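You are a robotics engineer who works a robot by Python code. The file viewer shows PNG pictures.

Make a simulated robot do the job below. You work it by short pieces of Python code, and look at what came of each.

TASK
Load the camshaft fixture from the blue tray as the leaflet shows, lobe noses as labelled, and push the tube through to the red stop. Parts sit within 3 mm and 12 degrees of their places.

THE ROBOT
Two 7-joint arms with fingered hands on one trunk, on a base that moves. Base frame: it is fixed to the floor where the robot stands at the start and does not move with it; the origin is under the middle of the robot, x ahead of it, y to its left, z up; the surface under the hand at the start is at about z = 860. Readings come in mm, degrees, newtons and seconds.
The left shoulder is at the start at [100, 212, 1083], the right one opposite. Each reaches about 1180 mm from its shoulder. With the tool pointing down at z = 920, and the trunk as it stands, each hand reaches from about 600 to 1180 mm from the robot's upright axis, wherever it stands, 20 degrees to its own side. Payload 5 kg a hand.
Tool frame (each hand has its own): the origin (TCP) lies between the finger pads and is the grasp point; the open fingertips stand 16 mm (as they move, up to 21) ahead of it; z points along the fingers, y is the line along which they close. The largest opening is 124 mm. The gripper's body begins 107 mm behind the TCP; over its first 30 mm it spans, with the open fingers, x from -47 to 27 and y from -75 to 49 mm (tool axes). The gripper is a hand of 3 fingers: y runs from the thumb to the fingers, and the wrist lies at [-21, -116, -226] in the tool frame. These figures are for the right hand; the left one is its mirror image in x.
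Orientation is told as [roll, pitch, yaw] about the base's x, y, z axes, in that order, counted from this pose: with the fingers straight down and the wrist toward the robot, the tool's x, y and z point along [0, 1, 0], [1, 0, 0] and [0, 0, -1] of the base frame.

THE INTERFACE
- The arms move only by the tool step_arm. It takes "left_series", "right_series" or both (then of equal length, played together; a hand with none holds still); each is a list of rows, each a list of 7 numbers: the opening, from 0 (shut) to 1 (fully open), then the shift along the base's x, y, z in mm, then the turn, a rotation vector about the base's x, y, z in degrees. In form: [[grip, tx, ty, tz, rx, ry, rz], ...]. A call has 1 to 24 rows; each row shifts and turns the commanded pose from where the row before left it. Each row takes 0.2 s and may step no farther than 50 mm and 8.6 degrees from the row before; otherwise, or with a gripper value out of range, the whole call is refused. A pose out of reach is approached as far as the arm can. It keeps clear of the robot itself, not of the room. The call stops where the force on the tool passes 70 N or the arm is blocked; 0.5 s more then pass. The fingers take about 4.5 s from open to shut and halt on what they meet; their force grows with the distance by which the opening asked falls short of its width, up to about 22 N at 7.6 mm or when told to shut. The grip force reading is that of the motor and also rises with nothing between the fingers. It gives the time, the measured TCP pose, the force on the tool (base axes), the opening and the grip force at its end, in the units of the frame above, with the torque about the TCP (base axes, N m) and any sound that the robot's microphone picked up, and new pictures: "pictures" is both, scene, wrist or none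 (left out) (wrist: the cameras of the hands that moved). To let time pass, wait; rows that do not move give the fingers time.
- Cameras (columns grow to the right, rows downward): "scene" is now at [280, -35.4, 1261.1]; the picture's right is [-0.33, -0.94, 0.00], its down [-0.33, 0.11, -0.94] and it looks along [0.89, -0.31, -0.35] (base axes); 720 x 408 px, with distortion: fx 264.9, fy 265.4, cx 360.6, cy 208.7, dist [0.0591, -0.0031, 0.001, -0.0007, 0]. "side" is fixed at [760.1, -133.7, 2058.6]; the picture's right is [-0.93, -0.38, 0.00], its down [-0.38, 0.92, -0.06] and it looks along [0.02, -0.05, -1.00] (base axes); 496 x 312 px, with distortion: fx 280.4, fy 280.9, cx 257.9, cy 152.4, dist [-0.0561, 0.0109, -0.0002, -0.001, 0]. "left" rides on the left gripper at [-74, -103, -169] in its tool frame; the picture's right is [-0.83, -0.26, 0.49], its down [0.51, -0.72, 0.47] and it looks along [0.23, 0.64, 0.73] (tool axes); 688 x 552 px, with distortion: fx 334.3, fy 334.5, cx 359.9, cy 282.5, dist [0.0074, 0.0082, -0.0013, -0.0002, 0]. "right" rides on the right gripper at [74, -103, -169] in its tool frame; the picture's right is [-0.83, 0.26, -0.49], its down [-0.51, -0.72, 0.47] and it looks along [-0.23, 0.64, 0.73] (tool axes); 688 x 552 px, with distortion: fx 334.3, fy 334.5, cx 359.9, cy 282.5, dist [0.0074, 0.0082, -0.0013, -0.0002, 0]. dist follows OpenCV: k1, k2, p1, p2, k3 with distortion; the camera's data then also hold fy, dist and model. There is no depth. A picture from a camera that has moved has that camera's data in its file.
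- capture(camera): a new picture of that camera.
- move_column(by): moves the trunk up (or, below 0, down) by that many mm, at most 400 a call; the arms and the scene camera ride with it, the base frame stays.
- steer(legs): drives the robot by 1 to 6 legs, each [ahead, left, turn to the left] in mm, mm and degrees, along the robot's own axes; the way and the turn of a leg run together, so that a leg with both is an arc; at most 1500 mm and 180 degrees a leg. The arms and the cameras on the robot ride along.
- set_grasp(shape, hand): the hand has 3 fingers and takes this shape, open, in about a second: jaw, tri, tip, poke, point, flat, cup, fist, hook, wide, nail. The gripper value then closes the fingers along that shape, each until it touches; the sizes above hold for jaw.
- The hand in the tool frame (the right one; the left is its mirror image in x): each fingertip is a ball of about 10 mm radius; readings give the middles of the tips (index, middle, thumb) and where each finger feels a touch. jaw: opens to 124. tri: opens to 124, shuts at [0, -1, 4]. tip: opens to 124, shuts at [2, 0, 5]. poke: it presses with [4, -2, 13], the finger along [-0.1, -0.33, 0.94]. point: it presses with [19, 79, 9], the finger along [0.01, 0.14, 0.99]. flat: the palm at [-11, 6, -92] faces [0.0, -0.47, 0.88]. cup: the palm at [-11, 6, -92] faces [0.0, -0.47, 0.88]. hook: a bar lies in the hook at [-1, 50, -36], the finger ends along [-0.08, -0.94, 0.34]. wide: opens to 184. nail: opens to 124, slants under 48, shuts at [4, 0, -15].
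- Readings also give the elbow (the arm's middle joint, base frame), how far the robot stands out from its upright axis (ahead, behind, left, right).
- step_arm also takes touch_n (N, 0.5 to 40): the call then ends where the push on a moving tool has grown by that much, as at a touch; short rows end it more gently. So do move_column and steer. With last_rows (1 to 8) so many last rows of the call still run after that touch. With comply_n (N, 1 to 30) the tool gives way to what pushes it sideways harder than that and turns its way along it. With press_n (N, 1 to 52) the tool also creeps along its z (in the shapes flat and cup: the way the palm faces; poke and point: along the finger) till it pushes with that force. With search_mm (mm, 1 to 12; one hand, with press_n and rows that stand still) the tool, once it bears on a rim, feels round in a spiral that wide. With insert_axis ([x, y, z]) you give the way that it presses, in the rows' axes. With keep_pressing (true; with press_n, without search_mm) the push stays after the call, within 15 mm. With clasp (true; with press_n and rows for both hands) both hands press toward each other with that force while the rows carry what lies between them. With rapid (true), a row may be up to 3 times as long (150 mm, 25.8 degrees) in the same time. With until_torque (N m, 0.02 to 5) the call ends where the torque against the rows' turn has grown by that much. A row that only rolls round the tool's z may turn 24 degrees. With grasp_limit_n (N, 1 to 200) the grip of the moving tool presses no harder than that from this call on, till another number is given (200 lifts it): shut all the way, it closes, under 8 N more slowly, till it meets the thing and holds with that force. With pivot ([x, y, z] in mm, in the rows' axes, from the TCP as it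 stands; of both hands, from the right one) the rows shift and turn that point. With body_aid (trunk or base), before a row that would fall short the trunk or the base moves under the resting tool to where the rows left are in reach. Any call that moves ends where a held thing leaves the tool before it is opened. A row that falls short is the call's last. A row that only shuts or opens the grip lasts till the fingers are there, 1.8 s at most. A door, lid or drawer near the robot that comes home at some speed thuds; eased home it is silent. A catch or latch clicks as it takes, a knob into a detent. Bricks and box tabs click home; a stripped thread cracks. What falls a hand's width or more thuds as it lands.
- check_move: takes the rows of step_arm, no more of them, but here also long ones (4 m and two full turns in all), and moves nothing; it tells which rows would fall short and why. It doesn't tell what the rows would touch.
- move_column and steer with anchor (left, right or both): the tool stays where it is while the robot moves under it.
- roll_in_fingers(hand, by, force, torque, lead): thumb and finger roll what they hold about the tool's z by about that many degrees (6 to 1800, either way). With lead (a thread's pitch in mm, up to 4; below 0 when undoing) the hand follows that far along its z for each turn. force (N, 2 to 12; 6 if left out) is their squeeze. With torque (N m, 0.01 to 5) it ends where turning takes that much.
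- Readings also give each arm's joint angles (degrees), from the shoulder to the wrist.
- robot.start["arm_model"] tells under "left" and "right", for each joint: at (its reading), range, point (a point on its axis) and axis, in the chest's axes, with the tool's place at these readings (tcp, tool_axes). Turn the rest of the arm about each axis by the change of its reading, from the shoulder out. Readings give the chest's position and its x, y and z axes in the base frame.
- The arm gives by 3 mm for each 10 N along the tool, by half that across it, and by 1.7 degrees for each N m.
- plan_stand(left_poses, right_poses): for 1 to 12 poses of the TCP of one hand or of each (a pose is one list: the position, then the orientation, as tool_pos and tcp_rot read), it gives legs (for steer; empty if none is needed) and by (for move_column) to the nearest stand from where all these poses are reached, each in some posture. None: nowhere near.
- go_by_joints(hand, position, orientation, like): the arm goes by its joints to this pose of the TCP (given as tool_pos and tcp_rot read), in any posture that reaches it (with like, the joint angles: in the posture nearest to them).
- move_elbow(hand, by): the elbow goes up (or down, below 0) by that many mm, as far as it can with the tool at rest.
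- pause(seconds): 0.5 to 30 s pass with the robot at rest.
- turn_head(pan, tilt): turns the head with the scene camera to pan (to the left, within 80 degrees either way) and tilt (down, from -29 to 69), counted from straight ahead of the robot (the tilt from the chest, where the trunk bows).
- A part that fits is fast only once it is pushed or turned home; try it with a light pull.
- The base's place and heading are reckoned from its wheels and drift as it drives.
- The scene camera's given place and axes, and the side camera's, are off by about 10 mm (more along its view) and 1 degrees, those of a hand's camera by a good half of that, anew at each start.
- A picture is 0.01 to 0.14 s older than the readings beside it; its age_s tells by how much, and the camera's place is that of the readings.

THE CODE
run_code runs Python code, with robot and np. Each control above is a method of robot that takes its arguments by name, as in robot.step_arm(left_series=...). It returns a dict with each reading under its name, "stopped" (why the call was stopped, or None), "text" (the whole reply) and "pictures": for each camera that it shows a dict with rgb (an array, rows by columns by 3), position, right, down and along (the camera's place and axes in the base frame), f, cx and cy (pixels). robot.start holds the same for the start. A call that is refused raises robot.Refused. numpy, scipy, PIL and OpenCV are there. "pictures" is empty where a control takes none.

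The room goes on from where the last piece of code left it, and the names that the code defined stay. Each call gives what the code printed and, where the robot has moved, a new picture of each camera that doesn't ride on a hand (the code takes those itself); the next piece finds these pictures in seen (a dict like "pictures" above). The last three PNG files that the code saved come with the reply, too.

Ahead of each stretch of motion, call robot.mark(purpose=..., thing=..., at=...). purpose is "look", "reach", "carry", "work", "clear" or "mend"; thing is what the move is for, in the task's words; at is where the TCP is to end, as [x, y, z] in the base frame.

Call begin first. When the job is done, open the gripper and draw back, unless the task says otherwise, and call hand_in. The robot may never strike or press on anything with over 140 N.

Request:
begin()

```text
The code runs in /workdir/runs/start0.
clock: 0.0
left_tool_pos: [769.7, 235.4, 1120.3]
left_tcp_rot: [0.0, 0.0, 0.1]
left_wrist_force: [-0.1, -0.2, 0.1]
left_ft_torque: [0.0, 0.01, -0.03]
left_opening: 123.5
left_grasp_force: 0.0
left_shape: jaw
left_fingertips: [[-8.8, 71.5, 4.0], [16.1, 70.8, 5.2], [-0.4, -72.1, 2.1]]
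left_joint angles: [110.8, 37.5, -31.6, 105.6, 53.8, -115.2, 38.5]
left_elbow: [483.9, 487.1, 1006.1]
right_tool_pos: [649.2, -243.0, 1151.5]
right_tcp_rot: [0.0, 0.0, 0.1]
right_wrist_force: [0.1, -0.4, 0.0]
right_ft_torque: [-0.02, -0.03, 0.0]
right_opening: 123.7
right_grasp_force: 0.1
right_shape: jaw
right_fingertips: [[9.2, 71.3, 4.2], [-16.1, 71.1, 5.6], [0.1, -72.2, 1.8]]
right_joint angles: [120.1, 51.0, -39.2, 119.4, -106.7, 114.3, -127.0]
right_elbow: [418.7, -568.2, 1073.9]
trunk travel left (down, up): [-272.0, 292.0]
robot x, y, heading: [-0.3, -2.5, 0.0]
stands out: [864.0, 298.0, 584.0, 665.0]
chest position: [83.8, 0.4, 1096.3]
chest axes: [[0.8057, 0.0, -0.5923], [0.0, 1.0, 0.0], [0.5923, 0.0, 0.8057]]
head pan, tilt: [-19.3, 20.2]
at 0 s; pictures: scene, side
```

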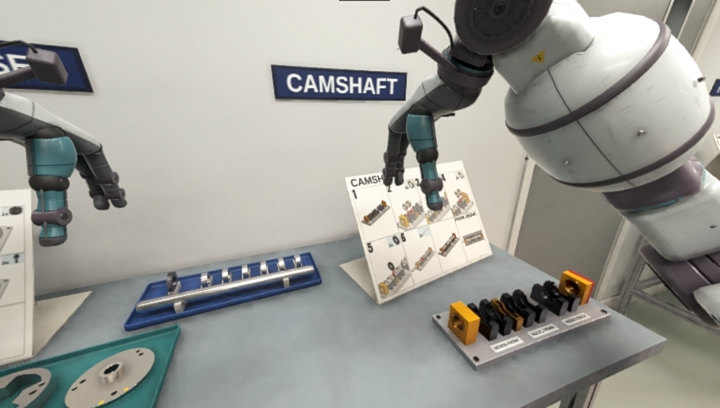

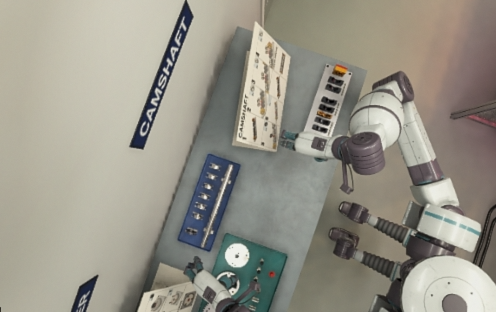

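```python
from PIL import Image
import cv2, os, json
print(robot.start.keys())
print(json.dumps(robot.start['arm_model'],default=str)[:3000])
def save(p,name,scale=1,crop=None):
    a=p['rgb'] if isinstance(p,dict) else p
    if crop: a=a[crop[1]:crop[3],crop[0]:crop[2]]
    im=Image.fromarray(np.ascontiguousarray(a))
    if scale!=1: im=im.resize((int(im.width*scale),int(im.height*scale)),Image.LANCZOS)
    im.save(name)
P={}
for c in ['scene','side','left','right']:
    r=robot.capture(camera=c)
    P[c]=r['pictures'][c]
    print(c,{k:v for k,v in P[c].items() if k!='rgb'})
save(P['scene'],'s.png',4,(320,140,660,390))
save(P['left'],'l.png',1.5)
save(P['right'],'r.png',1.5)
```

```text
dict_keys(['stopped', 'text', 'clock', 'left_tool_pos', 'left_tcp_rot', 'left_wrist_force', 'left_ft_torque', 'left_opening', 'left_grasp_force', 'left_shape', 'left_fingertips', 'left_joint angles', 'left_elbow', 'right_tool_pos', 'right_tcp_rot', 'right_wrist_force', 'right_ft_torque', 'right_opening', 'right_grasp_force', 'right_shape', 'right_fingertips', 'right_joint angles', 'right_elbow', 'trunk travel left (down, up)', 'robot x, y, heading', 'stands out', 'chest position', 'chest axes', 'head pan, tilt', 'pictures', 'arm_model'])
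{"left": {"at": [110.84, 37.52, -31.56, 105.57, 53.8, -115.17, 38.5], "range": [[-66.0, 170.0], [-23.0, 147.0], [-147.0, 147.0], [2.0, 144.0], [-164.0, 164.0], [-115.0, 115.0], [-172.0, 172.0]], "point": [[20.0, 127.9, 0.0], [20.0, 211.7, 0.0], [126.4, 299.1, 40.5], [374.4, 488.2, 167.6], [371.2, 425.6, 299.3], [309.9, 256.5, 539.7], [362.6, 256.5, 523.9]], "axis": [[0.0, -1.0, 0.0], [-0.3557, 0.0, 0.9346], [-0.7413, -0.609, -0.2821], [0.6712, -0.6758, -0.3046], [0.204, 0.5634, -0.8006], [-0.1787, -0.7826, -0.5963], [-0.9579, 0.0, 0.2871]], "slides": [false, false, false, false, false, false, false], "tcp": [536.8, 235.1, 426.6], "tool_axes": [[0.0, 1.0, 0.0], [0.8057, 0.0, 0.5923], [0.5923, 0.0, -0.8057]]}, "right": {"at": [120.14, 50.98, -39.18, 119.38, -106.75, 114.3, -127.03], "range": [[-66.0, 170.0], [-23.0, 147.0], [-147.0, 147.0], [2.0, 144.0], [-164.0, 164.0], [-115.0, 115.0], [-172.0, 172.0]], "point": [[20.0, -128.0, 0.0], [20.0, -211.7, 0.0], [98.1, -323.2, 45.4], [281.7, -569.1, 184.2], [266.0, -483.6, 301.2], [194.9, -265.0, 494.5], [247.6, -265.0, 478.7]], "axis": [[0.0, -1.0, 0.0], [0.5022, 0.0, -0.8648], [0.5445, -0.7769, 0.3162], [-0.838, -0.4881, 0.2439], [-0.2366, 0.7278, 0.6437], [-0.2293, 0.602, -0.7649], [0.9579, 0.0, -0.2872]], "slides": [false, false, false, false, false, false, false], "tcp": [421.8, -243.7, 381.3], "tool_axes": [[-0.0001, 1.0, -0.0003], [0.8058, 0.0003, 0.5922], [0.5922, -0.0002, -0.8058]]}}
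scene {'position': array([ 280. ,  -35.4, 1261.1]), 'right': array([-0.3309, -0.9437,  0.    ]), 'down': array([-0.3259,  0.1143, -0.9385]), 'along': array([ 0.8856, -0.3105, -0.3453]), 'f': 264.9, 'cx': 360.6, 'cy': 208.7, 'fy': 265.4, 'dist': array([ 0.0591, -0.0031,  0.001 , -0.0007,  0.    ]), 'model': 'radial', 'age_s': 0.128}
side {'position': array([ 760.1, -133.7, 2058.6]), 'right': array([-0.9262, -0.377 ,  0.    ]), 'down': array([-0.3763,  0.9246, -0.0588]), 'along': array([ 0.0222, -0.0545, -0.9983]), 'f': 280.4, 'cx': 257.9, 'cy': 152.4, 'fy': 280.9, 'dist': array([-0.0561,  0.0109, -0.0002, -0.001 ,  0.    ]), 'model': 'radial', 'age_s': 0.112}
left {'position': array([ 664.9,  161. , 1289.5]), 'right': array([-0.2605, -0.8299, -0.4932]), 'down': array([-0.7216,  0.5068, -0.4717]), 'along': array([ 0.6414,  0.233 , -0.7309]), 'f': 334.3, 'cx': 359.9, 'cy': 282.5, 'fy': 334.5, 'dist': array([ 0.0074,  0.0082, -0.0013, -0.0002,  0.    ]), 'model': 'radial', 'age_s': 0.128}
right {'position': array([ 545.3, -169.6, 1321.1]), 'right': array([ 0.2625, -0.8299,  0.4923]), 'down': array([-0.7214, -0.5076, -0.4711]), 'along': array([ 0.6409, -0.2316, -0.7319]), 'f': 334.3, 'cx': 359.9, 'cy': 282.5, 'fy': 334.5, 'dist': array([ 0.0074,  0.0082, -0.0013, -0.0002,  0.    ]), 'model': 'radial', 'age_s': 0.122}
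at 0 s; pictures: s.png, l.png, r.png
```

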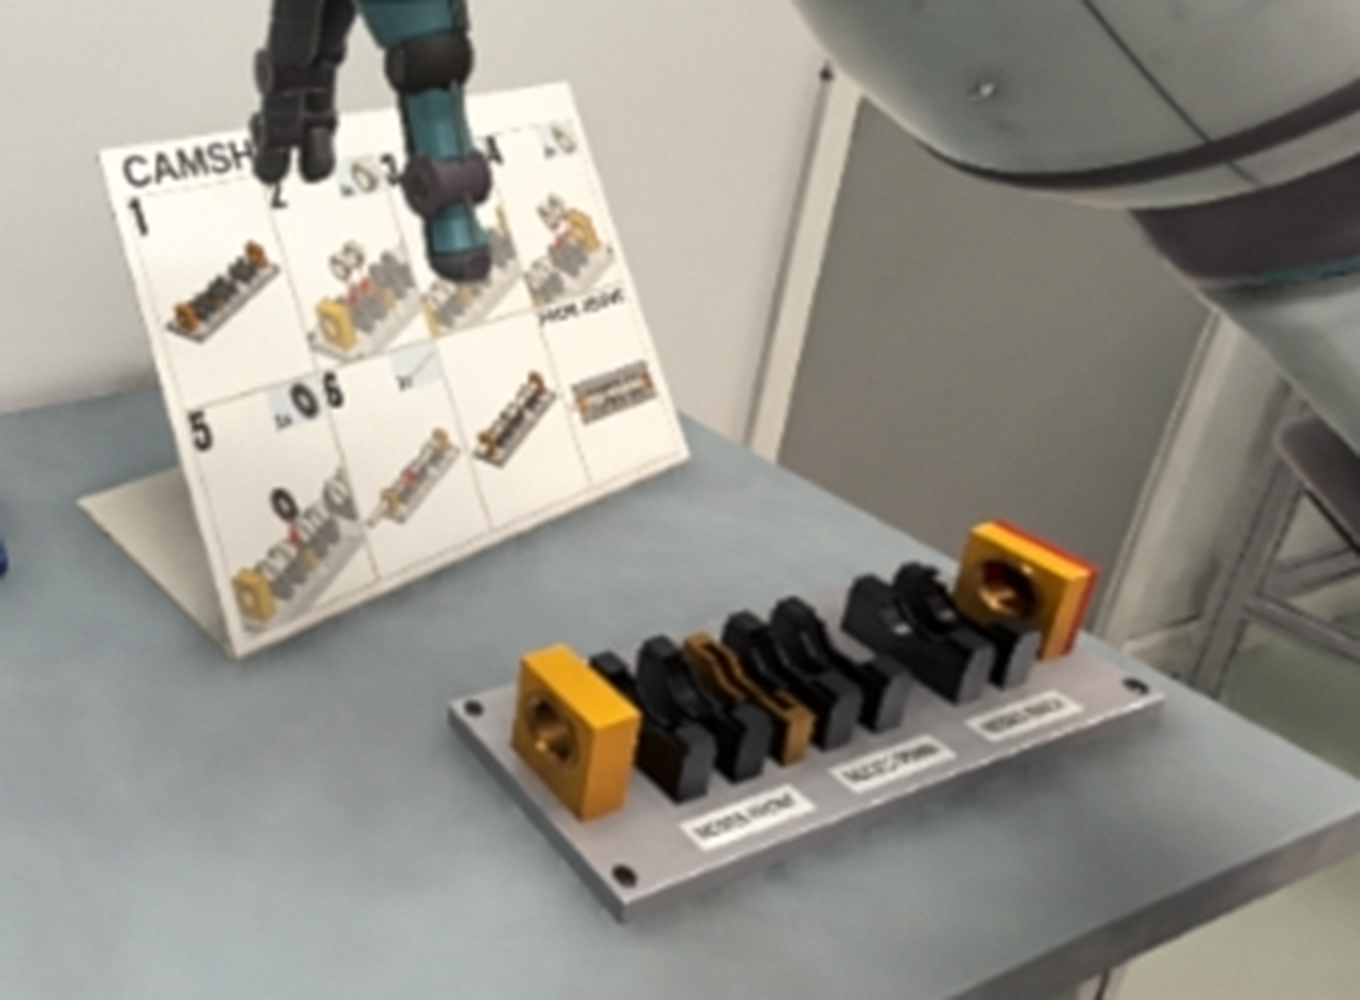

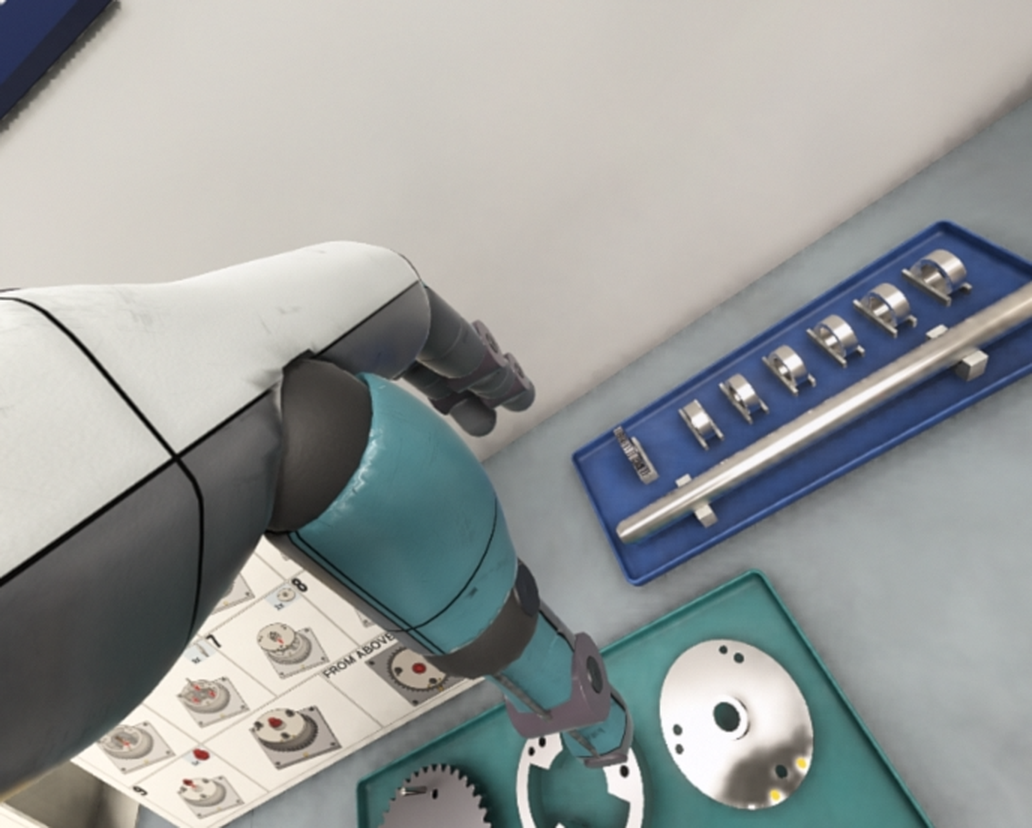

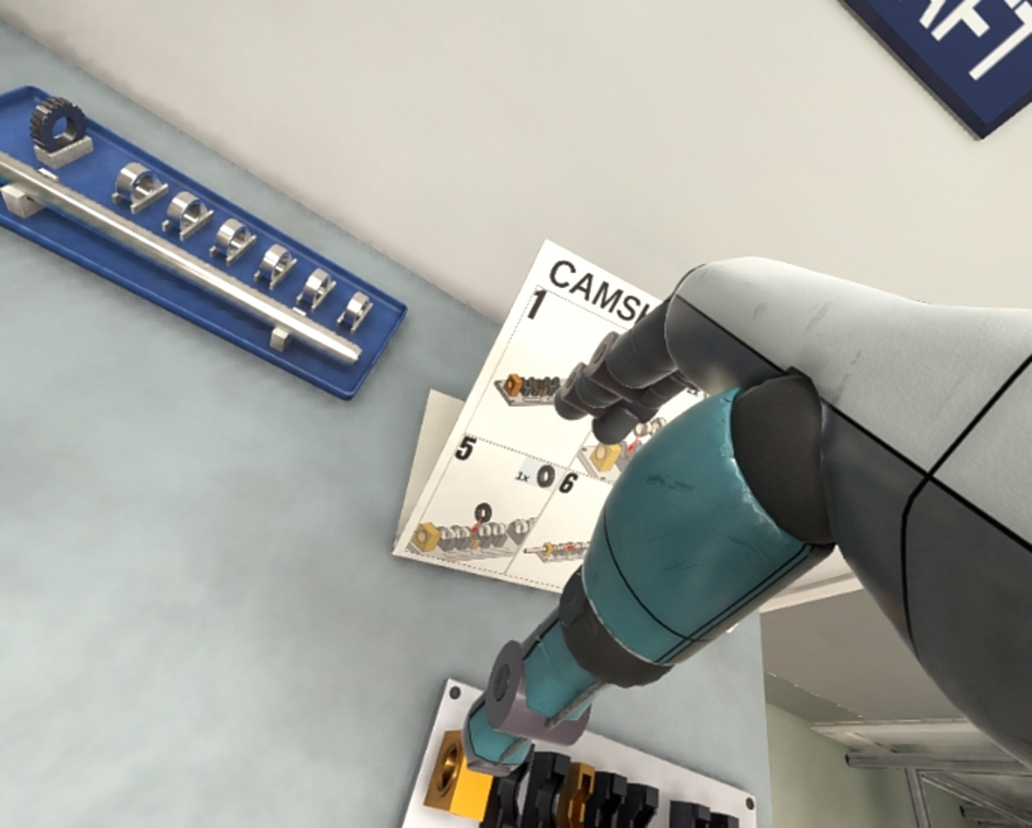

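```python
def cap(c,n=4):
    ims=[];
    for i in range(n):
        r=robot.capture(camera=c); p=r['pictures'][c]; ims.append(p['rgb'].astype(np.float32))
    p=dict(p); p['rgb']=np.clip(np.mean(ims,0)+.5,0,255).astype(np.uint8)
    return p
def KD(p):
    return np.array([[p['f'],0,p['cx']],[0,p['fy'],p['cy']],[0,0,1.]]),np.array(p['dist'],float)
def Rc(p): return np.array([p['right'],p['down'],p['along']],float)
def ray(p,u,v):
    K,D=KD(p)
    x=cv2.undistortPoints(np.array([[[u,v]]],float),K,D)[0,0]
    d=Rc(p).T@np.array([x[0],x[1],1.]); return np.array(p['position'],float),d/np.linalg.norm(d)
def atz(p,u,v,z):
    o,d=ray(p,u,v); return o+d*(z-o[2])/d[2]
def proj(p,X):
    K,D=KD(p); X=np.atleast_2d(np.array(X,float))
    Xc=(X-np.array(p['position']))@Rc(p).T
    return cv2.projectPoints(Xc.reshape(-1,1,3),np.zeros(3),np.zeros(3),K,D)[0].reshape(-1,2)
def tri(obs):
    A=np.zeros((3,3));b=np.zeros(3)
    for p,u,v in obs:
        o,d=ray(p,u,v); M=np.eye(3)-np.outer(d,d); A+=M;b+=M@o
    X=np.linalg.solve(A,b)
    return X,[np.round(proj(p,X)[0]-[u,v],1) for p,u,v in obs]
np.set_printoptions(precision=2,suppress=True)
P0={c:cap(c,6) for c in ['scene','side','left','right']}
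save(P0['side'],'a.png',5,(160,10,380,260))
save(P0['left'],'l.png',4,(370,130,688,400))
save(P0['right'],'r.png',4,(0,40,300,280))
```

```text
at 0 s; pictures: a.png, l.png, r.png
```

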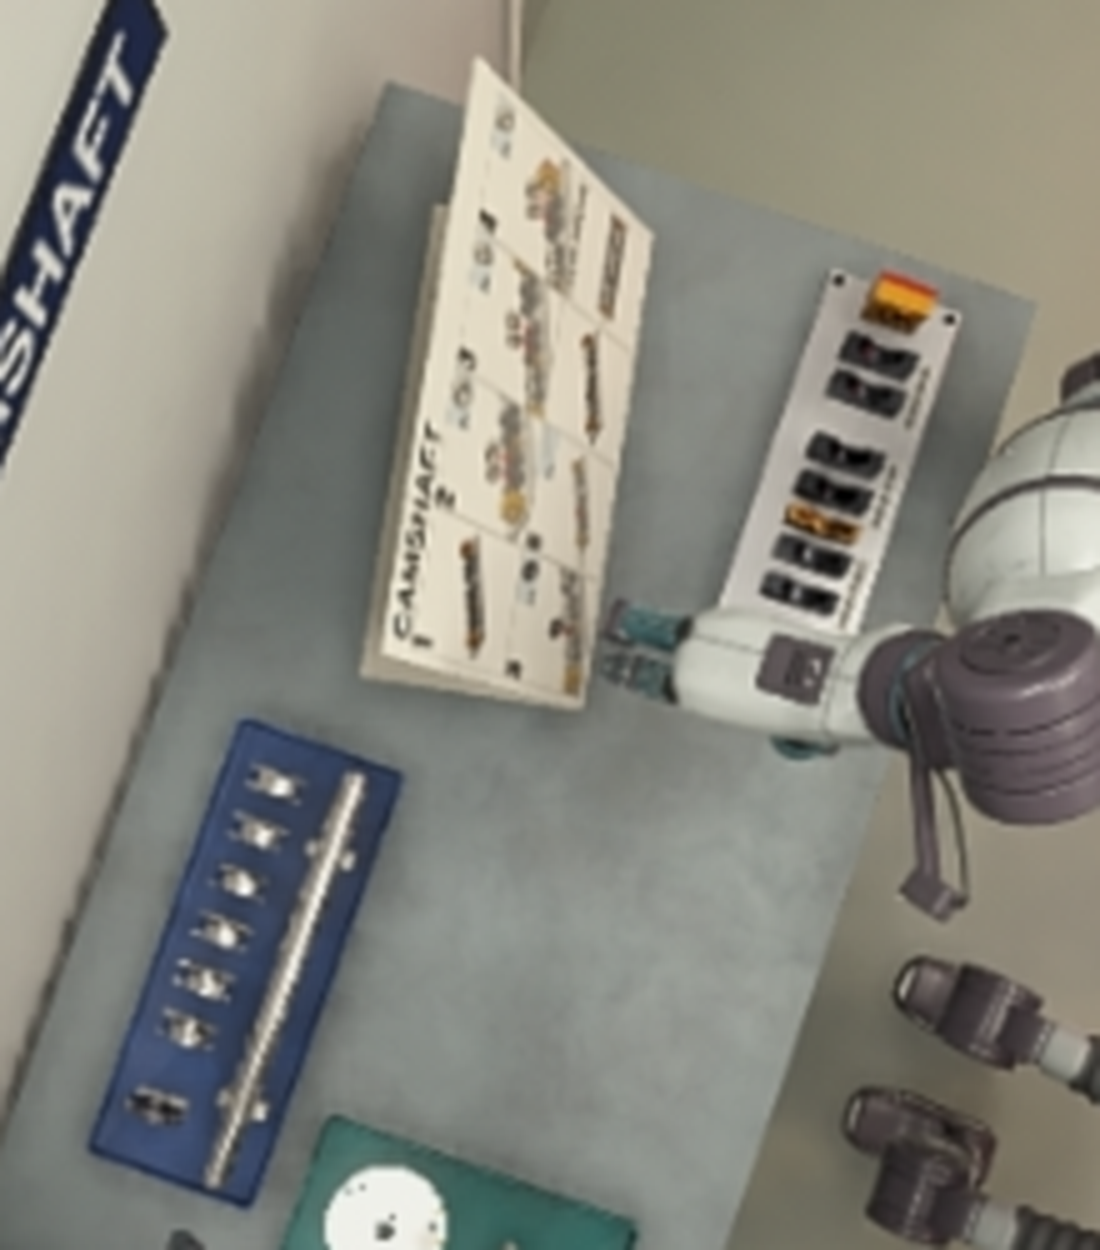

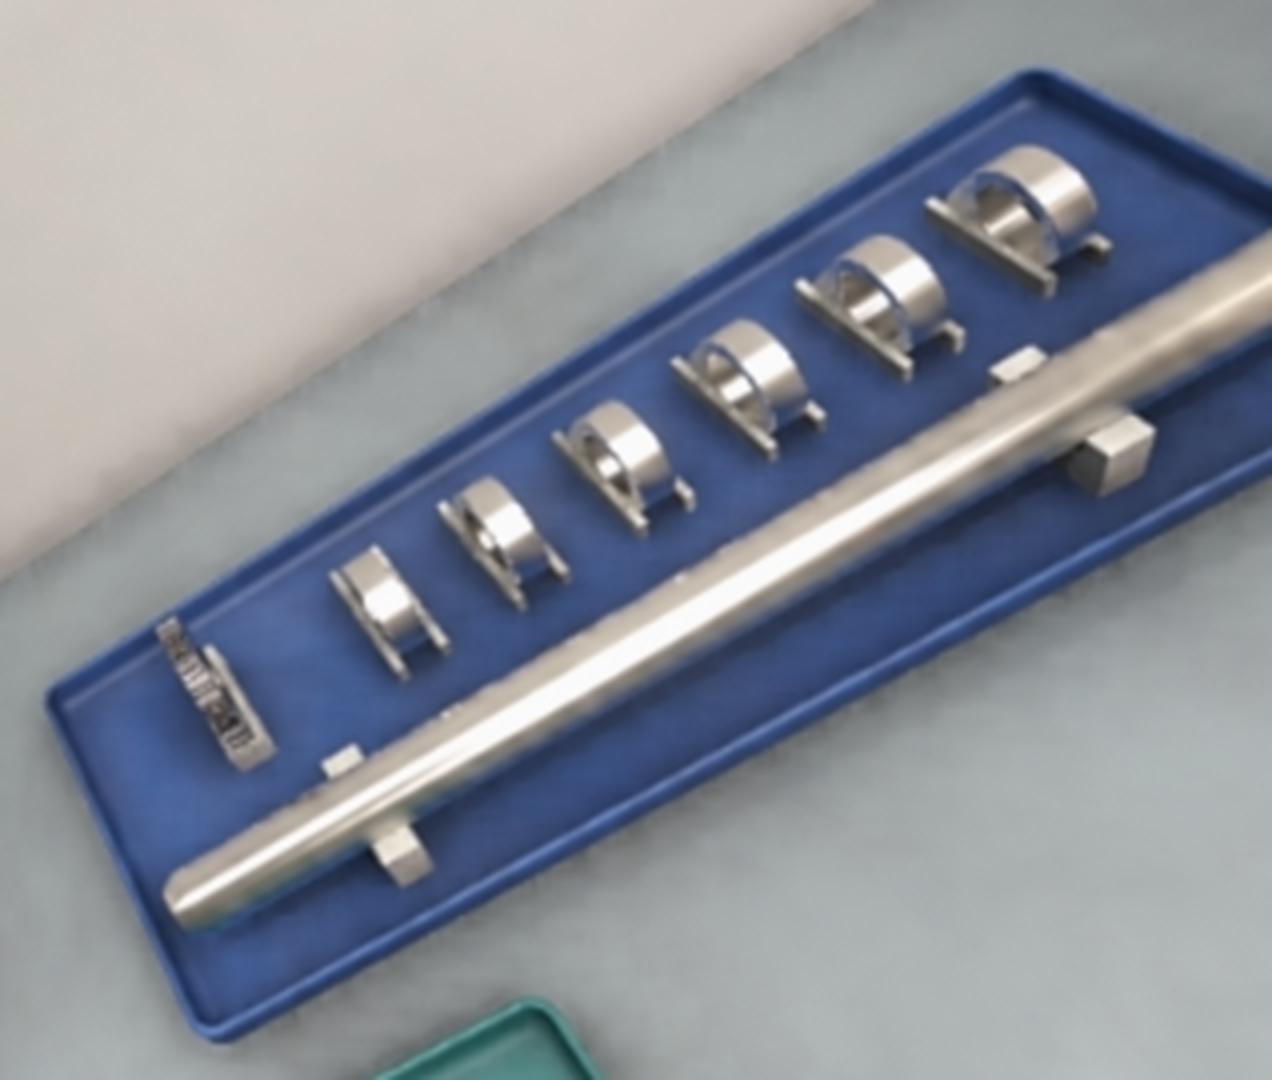

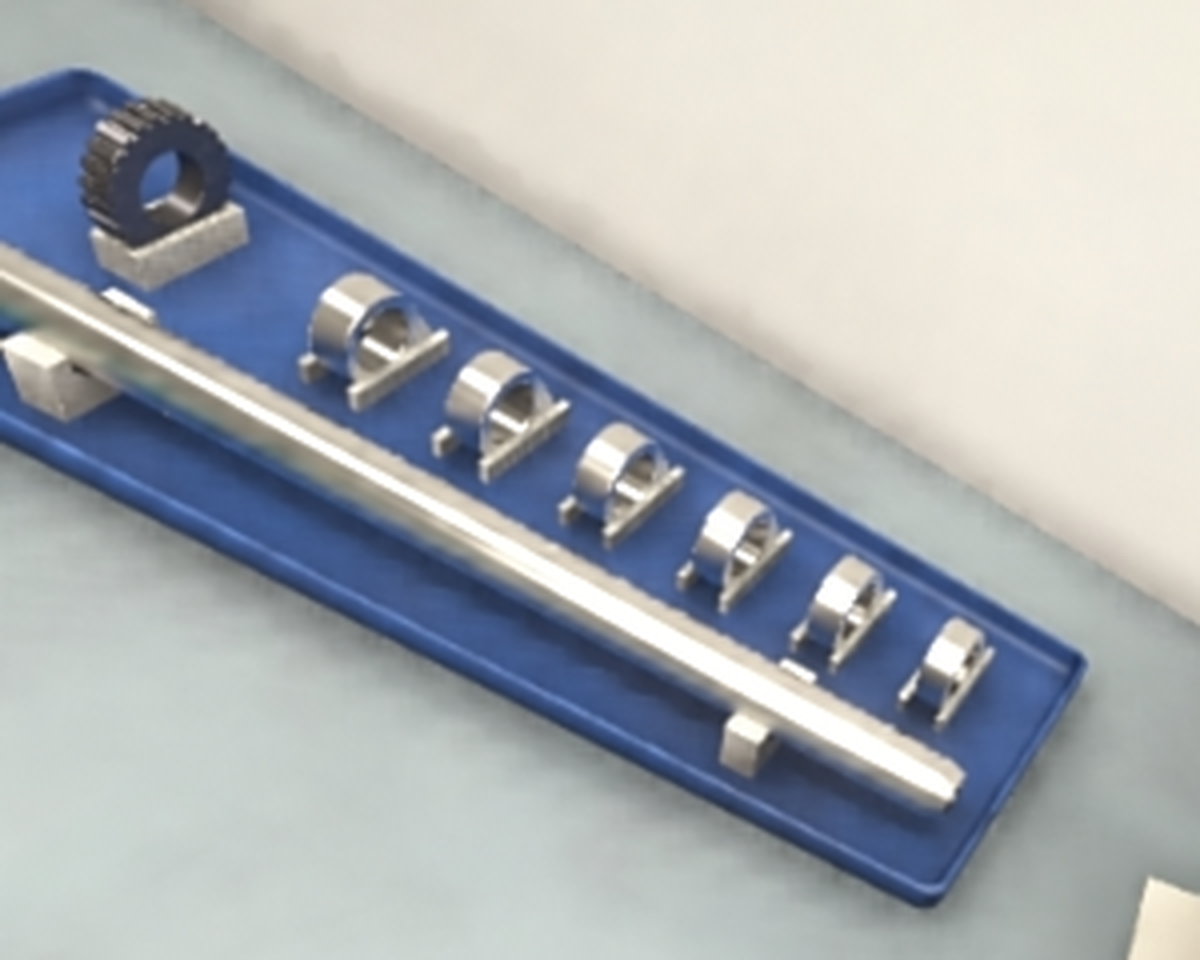

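```python
def Z(p,crop,s,u,v): return (p,crop[0]+(u+.5)/s-.5,crop[1]+(v+.5)/s-.5)
S=lambda u,v:Z(P0['side'],(160,10),5,u,v)
L=lambda u,v:Z(P0['left'],(370,130),4,u,v)
Rr=lambda u,v:Z(P0['right'],(0,40),4,u,v)
C=lambda u,v:Z(P0['scene'],(320,140),4,u,v)
print('tray far-left',tri([S(90,1148),L(45,697),Rr(78,68)]))
print('tray far-right',tri([S(243,718),L(1035,66),Rr(1087,657)]))
print('tray near-right',tri([S(405,773),Rr(930,900)]))
print('tray near-left',tri([S(250,1207),L(215,1040)]))
for i,(a,b,c) in enumerate([((187,1030),(375,585),(355,295)),((205,980),(495,503),(492,368)),((222,932),(620,425),(620,438)),((240,882),(750,343),(738,503)),((258,832),(890,262),(850,572)),((275,783),(1040,170),(955,633))]):
    print('lobe',i,tri([S(*a),L(*b),Rr(*c)]))
print('gear',tri([S(155,1105),L(195,680),Rr(135,120)]))
print('tube end R',tri([S(357,775),Rr(955,790)]))
print('tube end L',tri([S(213,1185),L(178,905)]))
print('fix hole FR',tri([S(950,319),C(1134,685)]))
for n,uv in dict(FL=(624,875),BL=(473,708),FR=(1134,685)).items(): print(n,atz(*C(*uv),870))
for n,uv in dict(BR=(838,280),FR=(950,319)).items(): print(n,atz(*S(*uv),870))
print('leaflet BL',tri([S(585,708),C(237,657)]),'BR',tri([S(655,235),C(690,458)]),'TL',tri([S(380,655),C(100,150)]),'TR',tri([S(477,58),C(568,82)]))
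print('table corner',atz(*S(1035,302),860),atz(*S(388,82),860),atz(*S(730,1240),860))
save(P0['right'],'r.png',5,(250,400,530,552))
save(P0['scene'],'s.png',6,(420,260,620,380))
save(P0['scene'],'s2.png',6,(115,240,335,340))
```

```text
tray far-left (array([956.59, 267.3 , 886.53]), [array([-0. ,  1.5]), array([1.8, 0.7]), array([5.6, 0.8])])
tray far-right (array([ 977.79, -111.74,  884.55]), [array([-0.3,  1. ]), array([0.5, 0.9]), array([2.7, 0.6])])
tray near-right (array([ 834.05, -119.32,  876.67]), [array([-0.3,  1.3]), array([3.8, 1.4])])
tray near-left (array([818.31, 261.07, 873.27]), [array([-0.2,  0.3]), array([ 1.1, -0.1])])
lobe 0 (array([916.37, 144.05, 905.21]), [array([-0.2,  2. ]), array([ 1.9, -0.1]), array([6.1, 1.9])])
lobe 1 (array([918.57,  99.81, 908.04]), [array([-0.3,  1.8]), array([2. , 0.3]), array([5.4, 1.5])])
lobe 2 (array([920.98,  57.15, 908.65]), [array([-0.2,  1.4]), array([1.3, 0.2]), array([4.2, 1.3])])
lobe 3 (array([923.1 ,  14.21, 909.59]), [array([-0.3,  1.5]), array([1.3, 0. ]), array([4. , 1.5])])
lobe 4 (array([925.38, -29.1 , 907.23]), [array([-0.3,  1.4]), array([0.8, 0.1]), array([3.8, 1.4])])
lobe 5 (array([927.14, -72.04, 907.96]), [array([-0.1,  1.3]), array([-0.3,  0.4]), array([3.9, 1.2])])
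gear (array([913.55, 207.43, 920.2 ]), [array([0.1, 2.5]), array([ 1.4, -3.2]), array([6.3, 4.6])])
tube end R (array([ 869.31, -104.25,  895.63]), [array([-0.2,  1. ]), array([2.8, 1.1])])
tube end L (array([852.06, 248.25, 899.53]), [array([-0.3,  0.4]), array([ 1.7, -0.2])])
fix hole FR (array([ 549.86, -665.52,  868.13]), [array([-1.3,  0.5]), array([4. , 0.2])])
FL [ 538.01 -329.63  870.  ]
BL [ 637.82 -326.17  870.  ]
FR [ 551.27 -655.68  870.  ]
BR [ 648.98 -663.58  870.  ]
FR [ 545.51 -668.99  870.  ]
leaflet BL (array([ 715.24, -232.1 ,  865.18]), [array([-0.3,  0.3]), array([ 0.8, -0.1])]) BR (array([ 814.34, -641.79,  858.45]), [array([-0.7,  0.4]), array([ 1.3, -0.1])]) TL (array([ 864.81, -197.14, 1116.47]), [array([ 0.7, -0.9]), array([-1.6,  0.1])]) TR (array([ 963.47, -608.24, 1115.13]), [array([ 0.1, -0.1]), array([-0.2,  0. ])])
table corner [ 478.84 -717.47  860.  ] [1083.77 -685.32  860.  ] [431.91 136.92 860.  ]
at 0 s; pictures: r.png, s.png, s2.png
```

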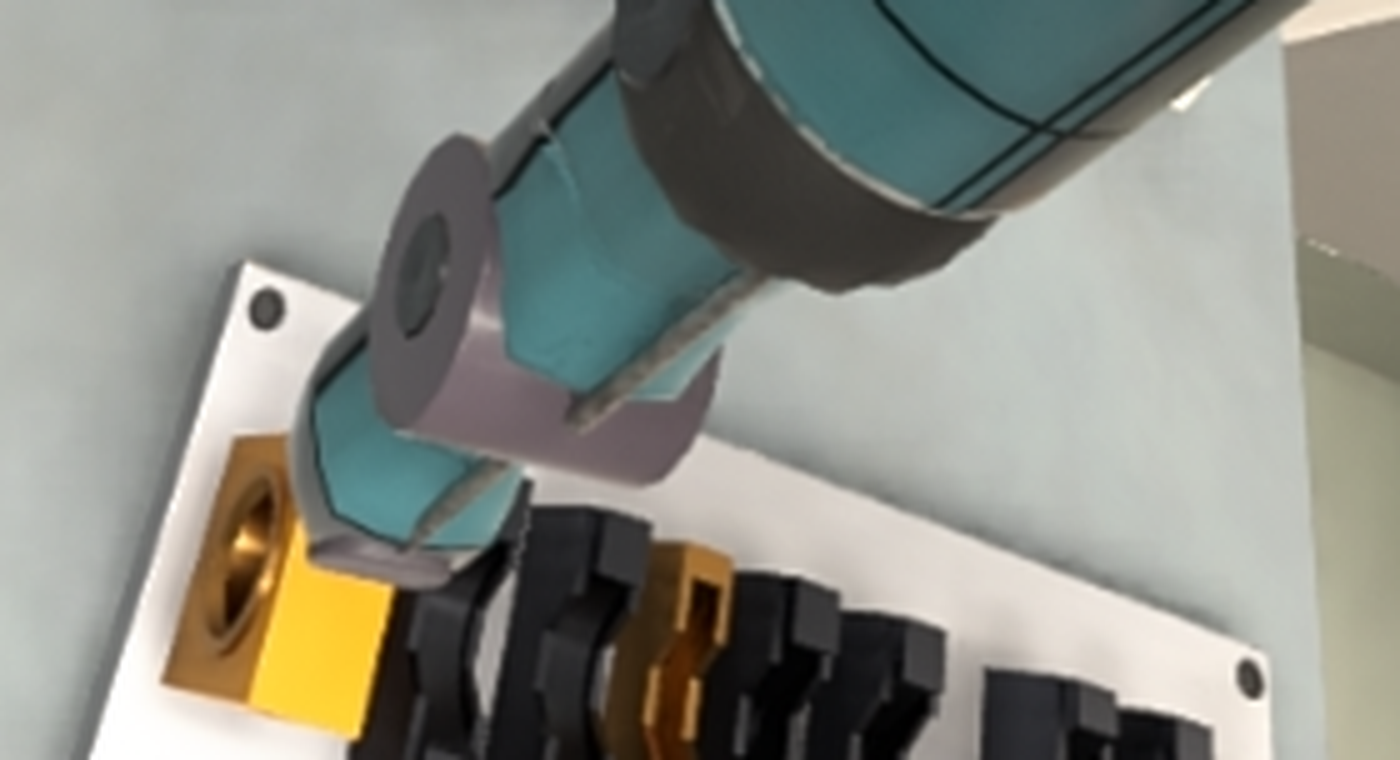

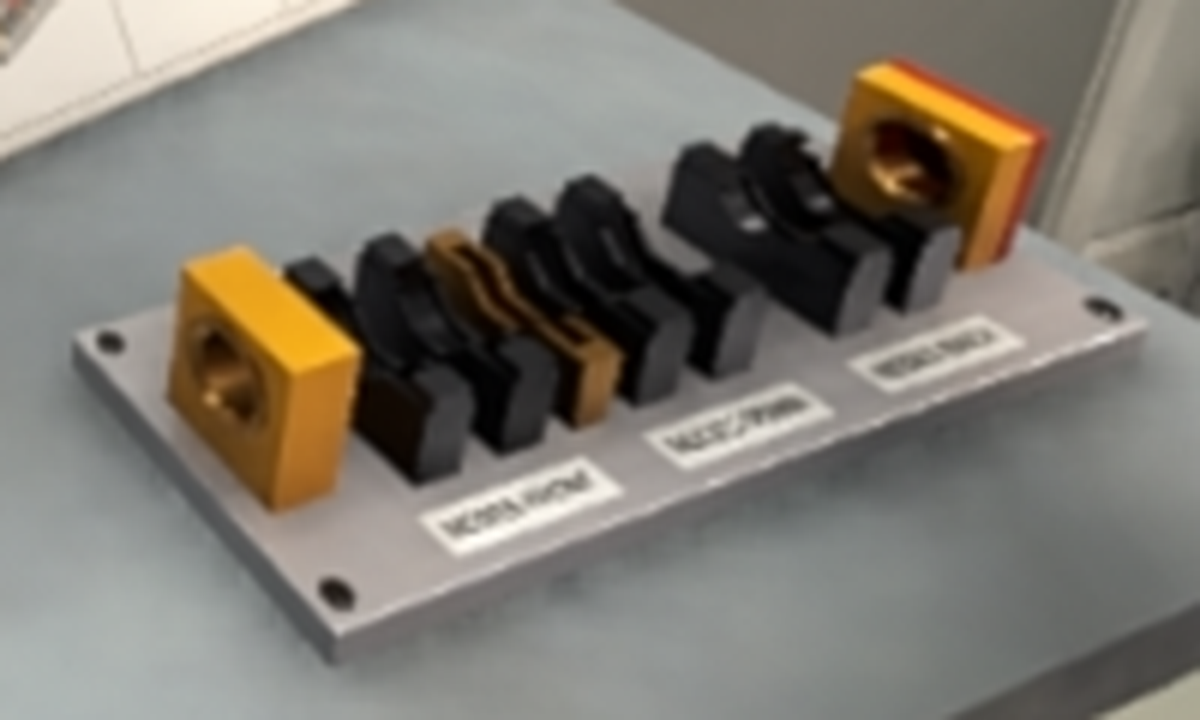

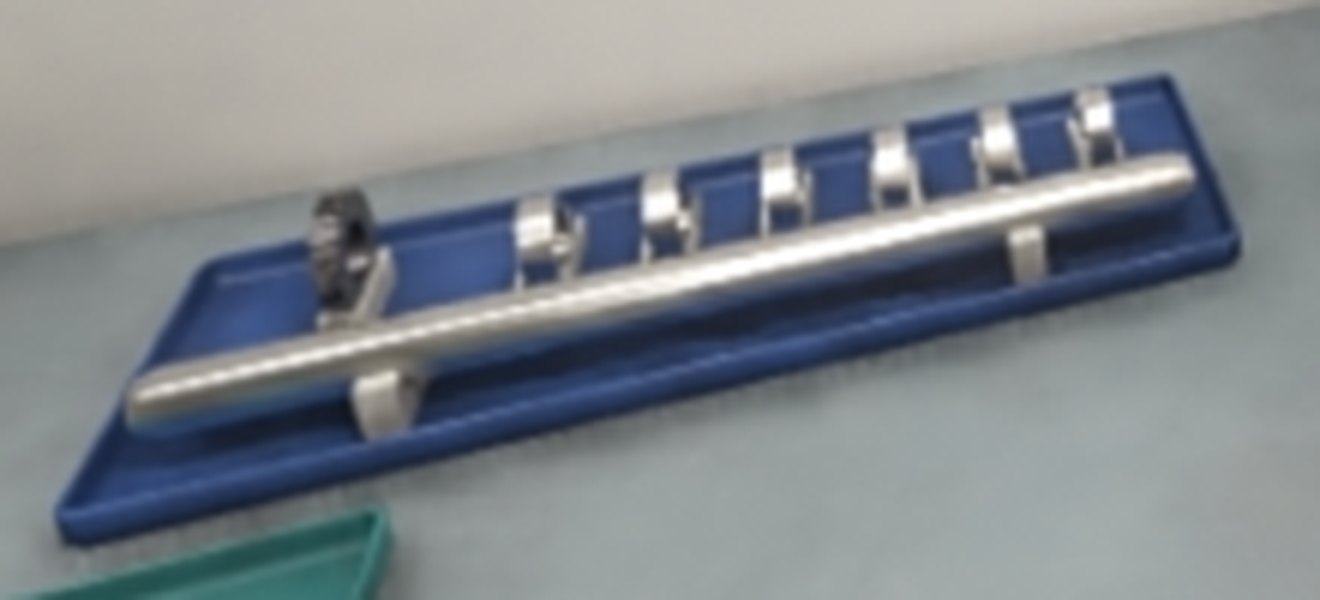

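```python
def rect(p,o,ex,ey,xr,yr,s=10,grid=10):
    xs=np.arange(xr[0],xr[1],1/s); ys=np.arange(yr[1],yr[0],-1/s)
    XX,YY=np.meshgrid(xs,ys)
    X=np.array(o,float)+XX[...,None]*np.array(ex,float)+YY[...,None]*np.array(ey,float)
    Xc=(X.reshape(-1,3)-np.array(p['position']))@Rc(p).T
    x=Xc[:,0]/Xc[:,2]; y=Xc[:,1]/Xc[:,2]; r2=x*x+y*y
    k1,k2,p1,p2,k3=p['dist']
    d=1+k1*r2+k2*r2**2+k3*r2**3
    u=(x*d+2*p1*x*y+p2*(r2+2*x*x))*p['f']+p['cx']; v=(y*d+p1*(r2+2*y*y)+2*p2*x*y)*p['fy']+p['cy']
    im=cv2.remap(p['rgb'],u.reshape(XX.shape).astype(np.float32),v.reshape(XX.shape).astype(np.float32),cv2.INTER_CUBIC)
    im=np.ascontiguousarray(im)
    if grid:
        for gx in np.arange(np.ceil(xr[0]/grid)*grid,xr[1],grid):
            for gy in np.arange(np.ceil(yr[0]/grid)*grid,yr[1],grid):
                cv2.drawMarker(im,(int((gx-xr[0])*s),int((yr[1]-gy)*s)),(255,0,0) if (gx==0 and gy==0) else (0,255,0),cv2.MARKER_CROSS,5,1)
            cv2.putText(im,'%d'%gx,(int((gx-xr[0])*s)-6,12),0,.35,(255,0,0),1)
        for gy in np.arange(np.ceil(yr[0]/grid)*grid,yr[1],grid):
            cv2.putText(im,'%d'%gy,(1,int((yr[1]-gy)*s)+4),0,.35,(255,0,0),1)
    return im
def gam(a,g=.5): return (255*(a/255.)**g).astype(np.uint8)
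save(P0['left'],'l.png',10,(530,155,660,250))
save(P0['right'],'r.png',9,(10,55,175,180))
a=dict(P0['scene']);a['rgb']=gam(a['rgb'],.5)
save(a,'s.png',9,(440,265,600,350))
```

```text
at 0 s; pictures: l.png, r.png, s.png
```

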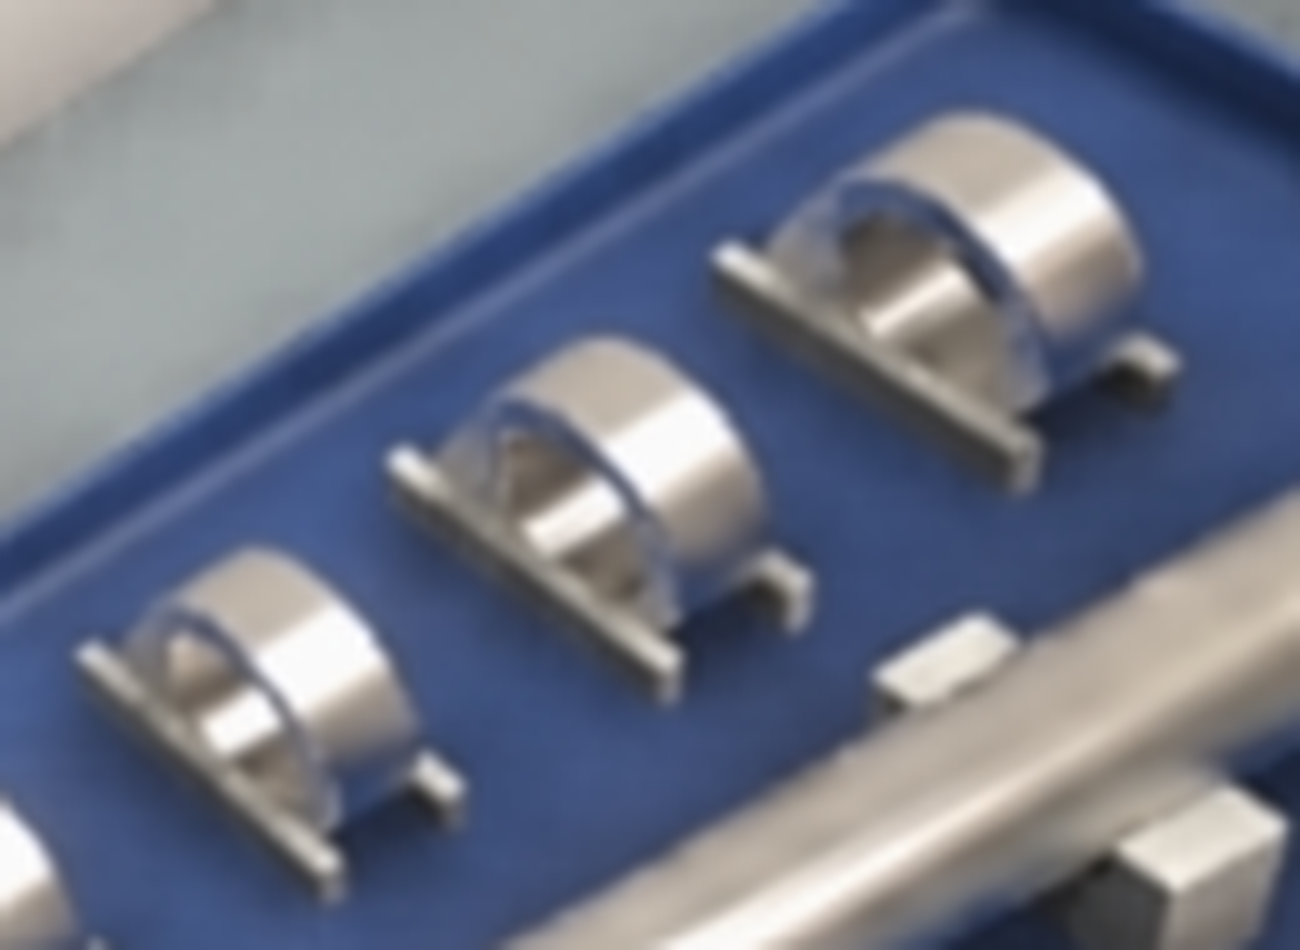

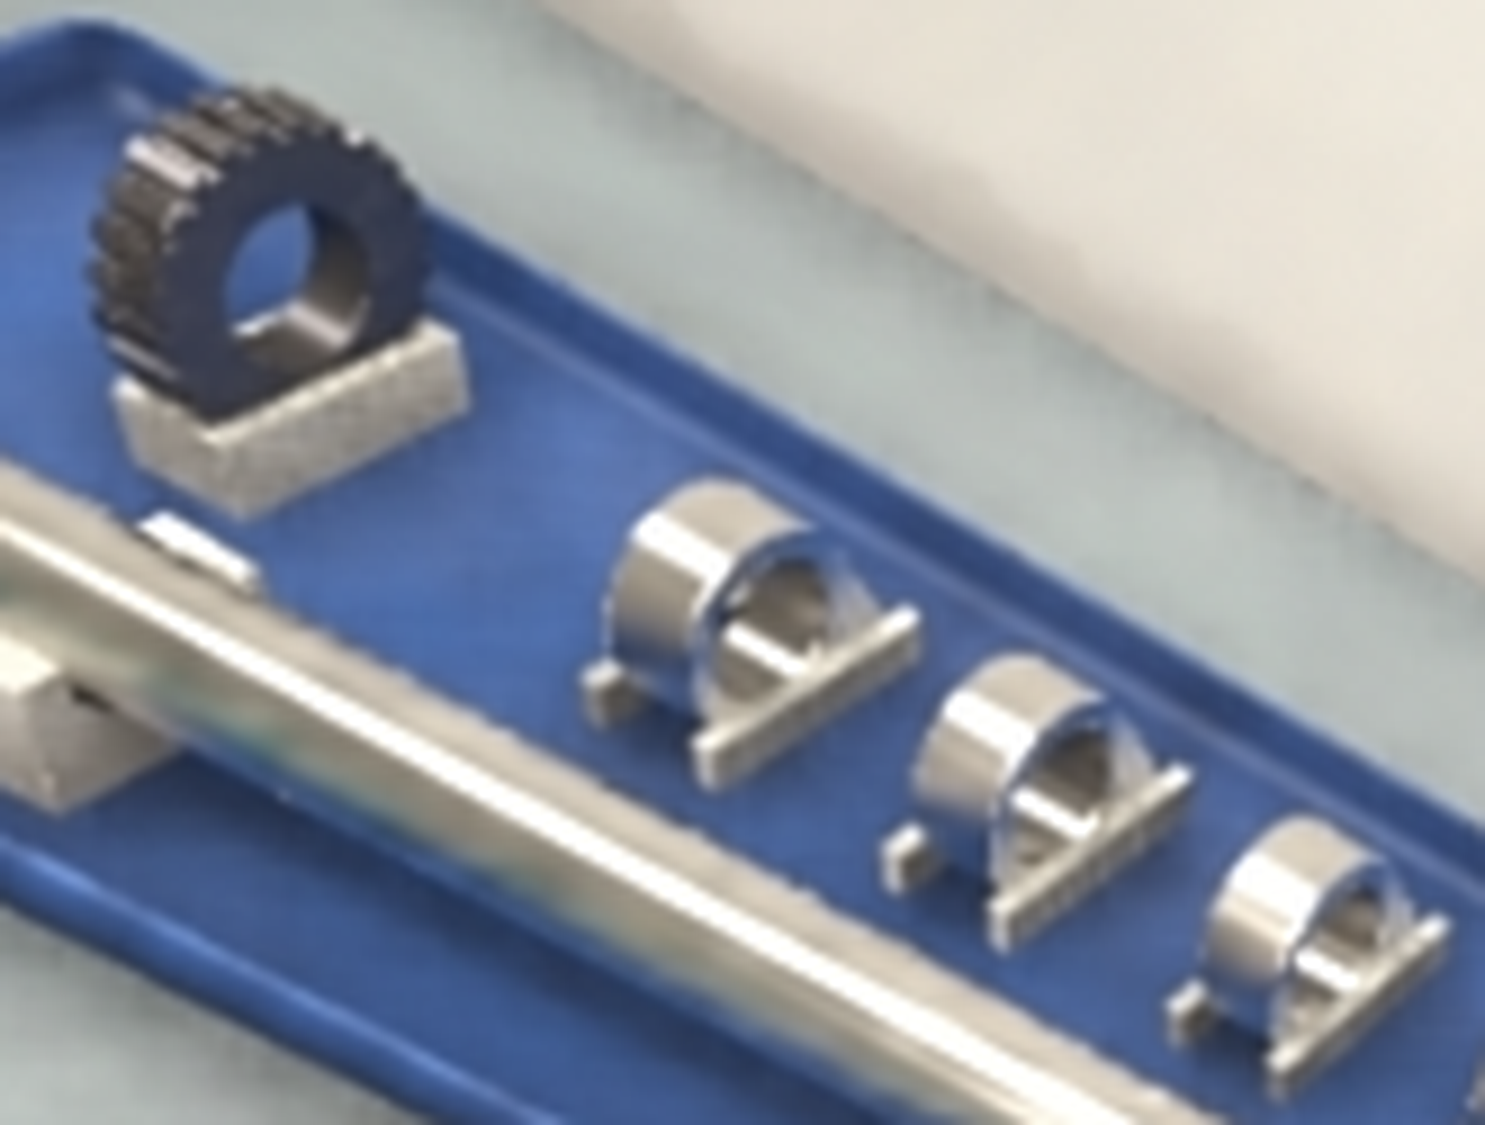

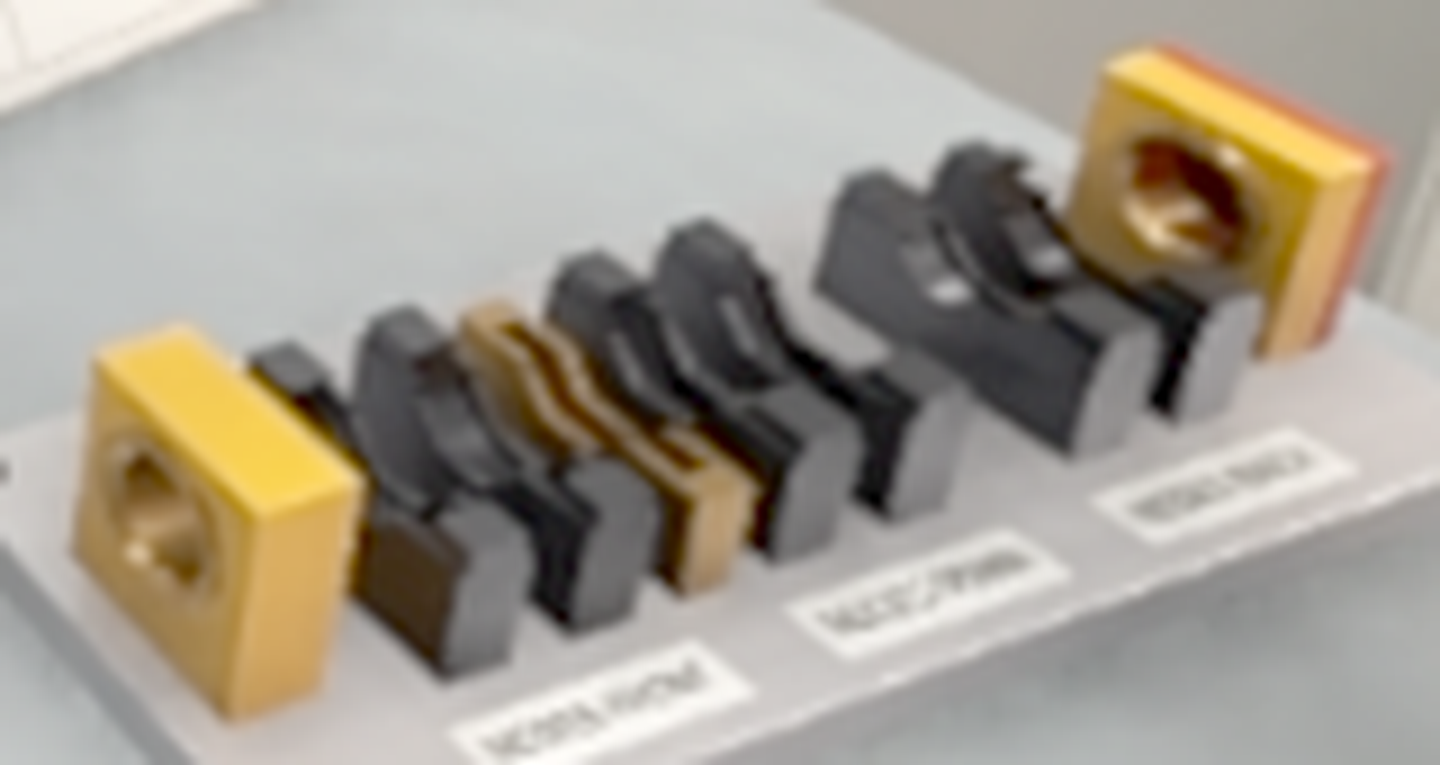

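```python
th=np.radians(2.9); tx=np.array([np.cos(th),np.sin(th),0]); ty=np.array([-np.sin(th),np.cos(th),0]); ez=np.array([0,0,1.])
L2=lambda u,v:Z(P0['left'],(530,155),10,u,v)
R2=lambda u,v:Z(P0['right'],(10,55),9,u,v)
for z in (866,875):
  print(z,'rail L', atz(*L2(1020,490),z), atz(*L2(725,255),z+8),atz(*L2(1025,445),z+8), atz(*L2(1160,360),z+8))
  print(z,'rail R', atz(*R2(710,788),z), atz(*R2(905,615),z+8),atz(*R2(705,745),z+8), atz(*R2(597,678),z+8))
o=atz(*L2(1025,445),880)
a=rect(P0['left'],o-2*ty,tx,ez,(-15,65),(-20,45),9)
o=atz(*R2(705,745),880)
b=rect(P0['right'],o+2*ty,tx,ez,(-15,65),(-20,45),9)
save(np.hstack([a,b]),'a.png')
BL=np.array([715.24,-232.1,862]);BR=np.array([814.34,-641.79,862]);TL=np.array([864.81,-197.14,1116.47])
e1=(BR-BL)/np.linalg.norm(BR-BL); e2=(TL-BL)/np.linalg.norm(TL-BL)
save(rect(P0['scene'],BL,e1,e2,(-5,430),(-5,300),3,0),'b.png')
save(rect(P0['right'],BL,e1,e2,(-15,250),(-15,300),3,0),'c.png')
```

```text
866 rail L [914.37 -69.09 866.  ] [961.56 -66.95 874.  ] [914.8  -69.21 874.  ] [916.11 -85.7  874.  ]
866 rail R [901.19 144.66 866.  ] [947.83 147.62 874.  ] [901.85 145.07 874.  ] [902.27 161.46 874.  ]
875 rail L [909.07 -64.21 875.  ] [955.13 -62.02 883.  ] [909.39 -64.22 883.  ] [910.67 -80.36 883.  ]
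875 rail R [894.16 138.44 875.  ] [939.73 141.23 883.  ] [894.67 138.73 883.  ] [895.09 154.79 883.  ]
at 0 s; pictures: a.png, b.png, c.png
```

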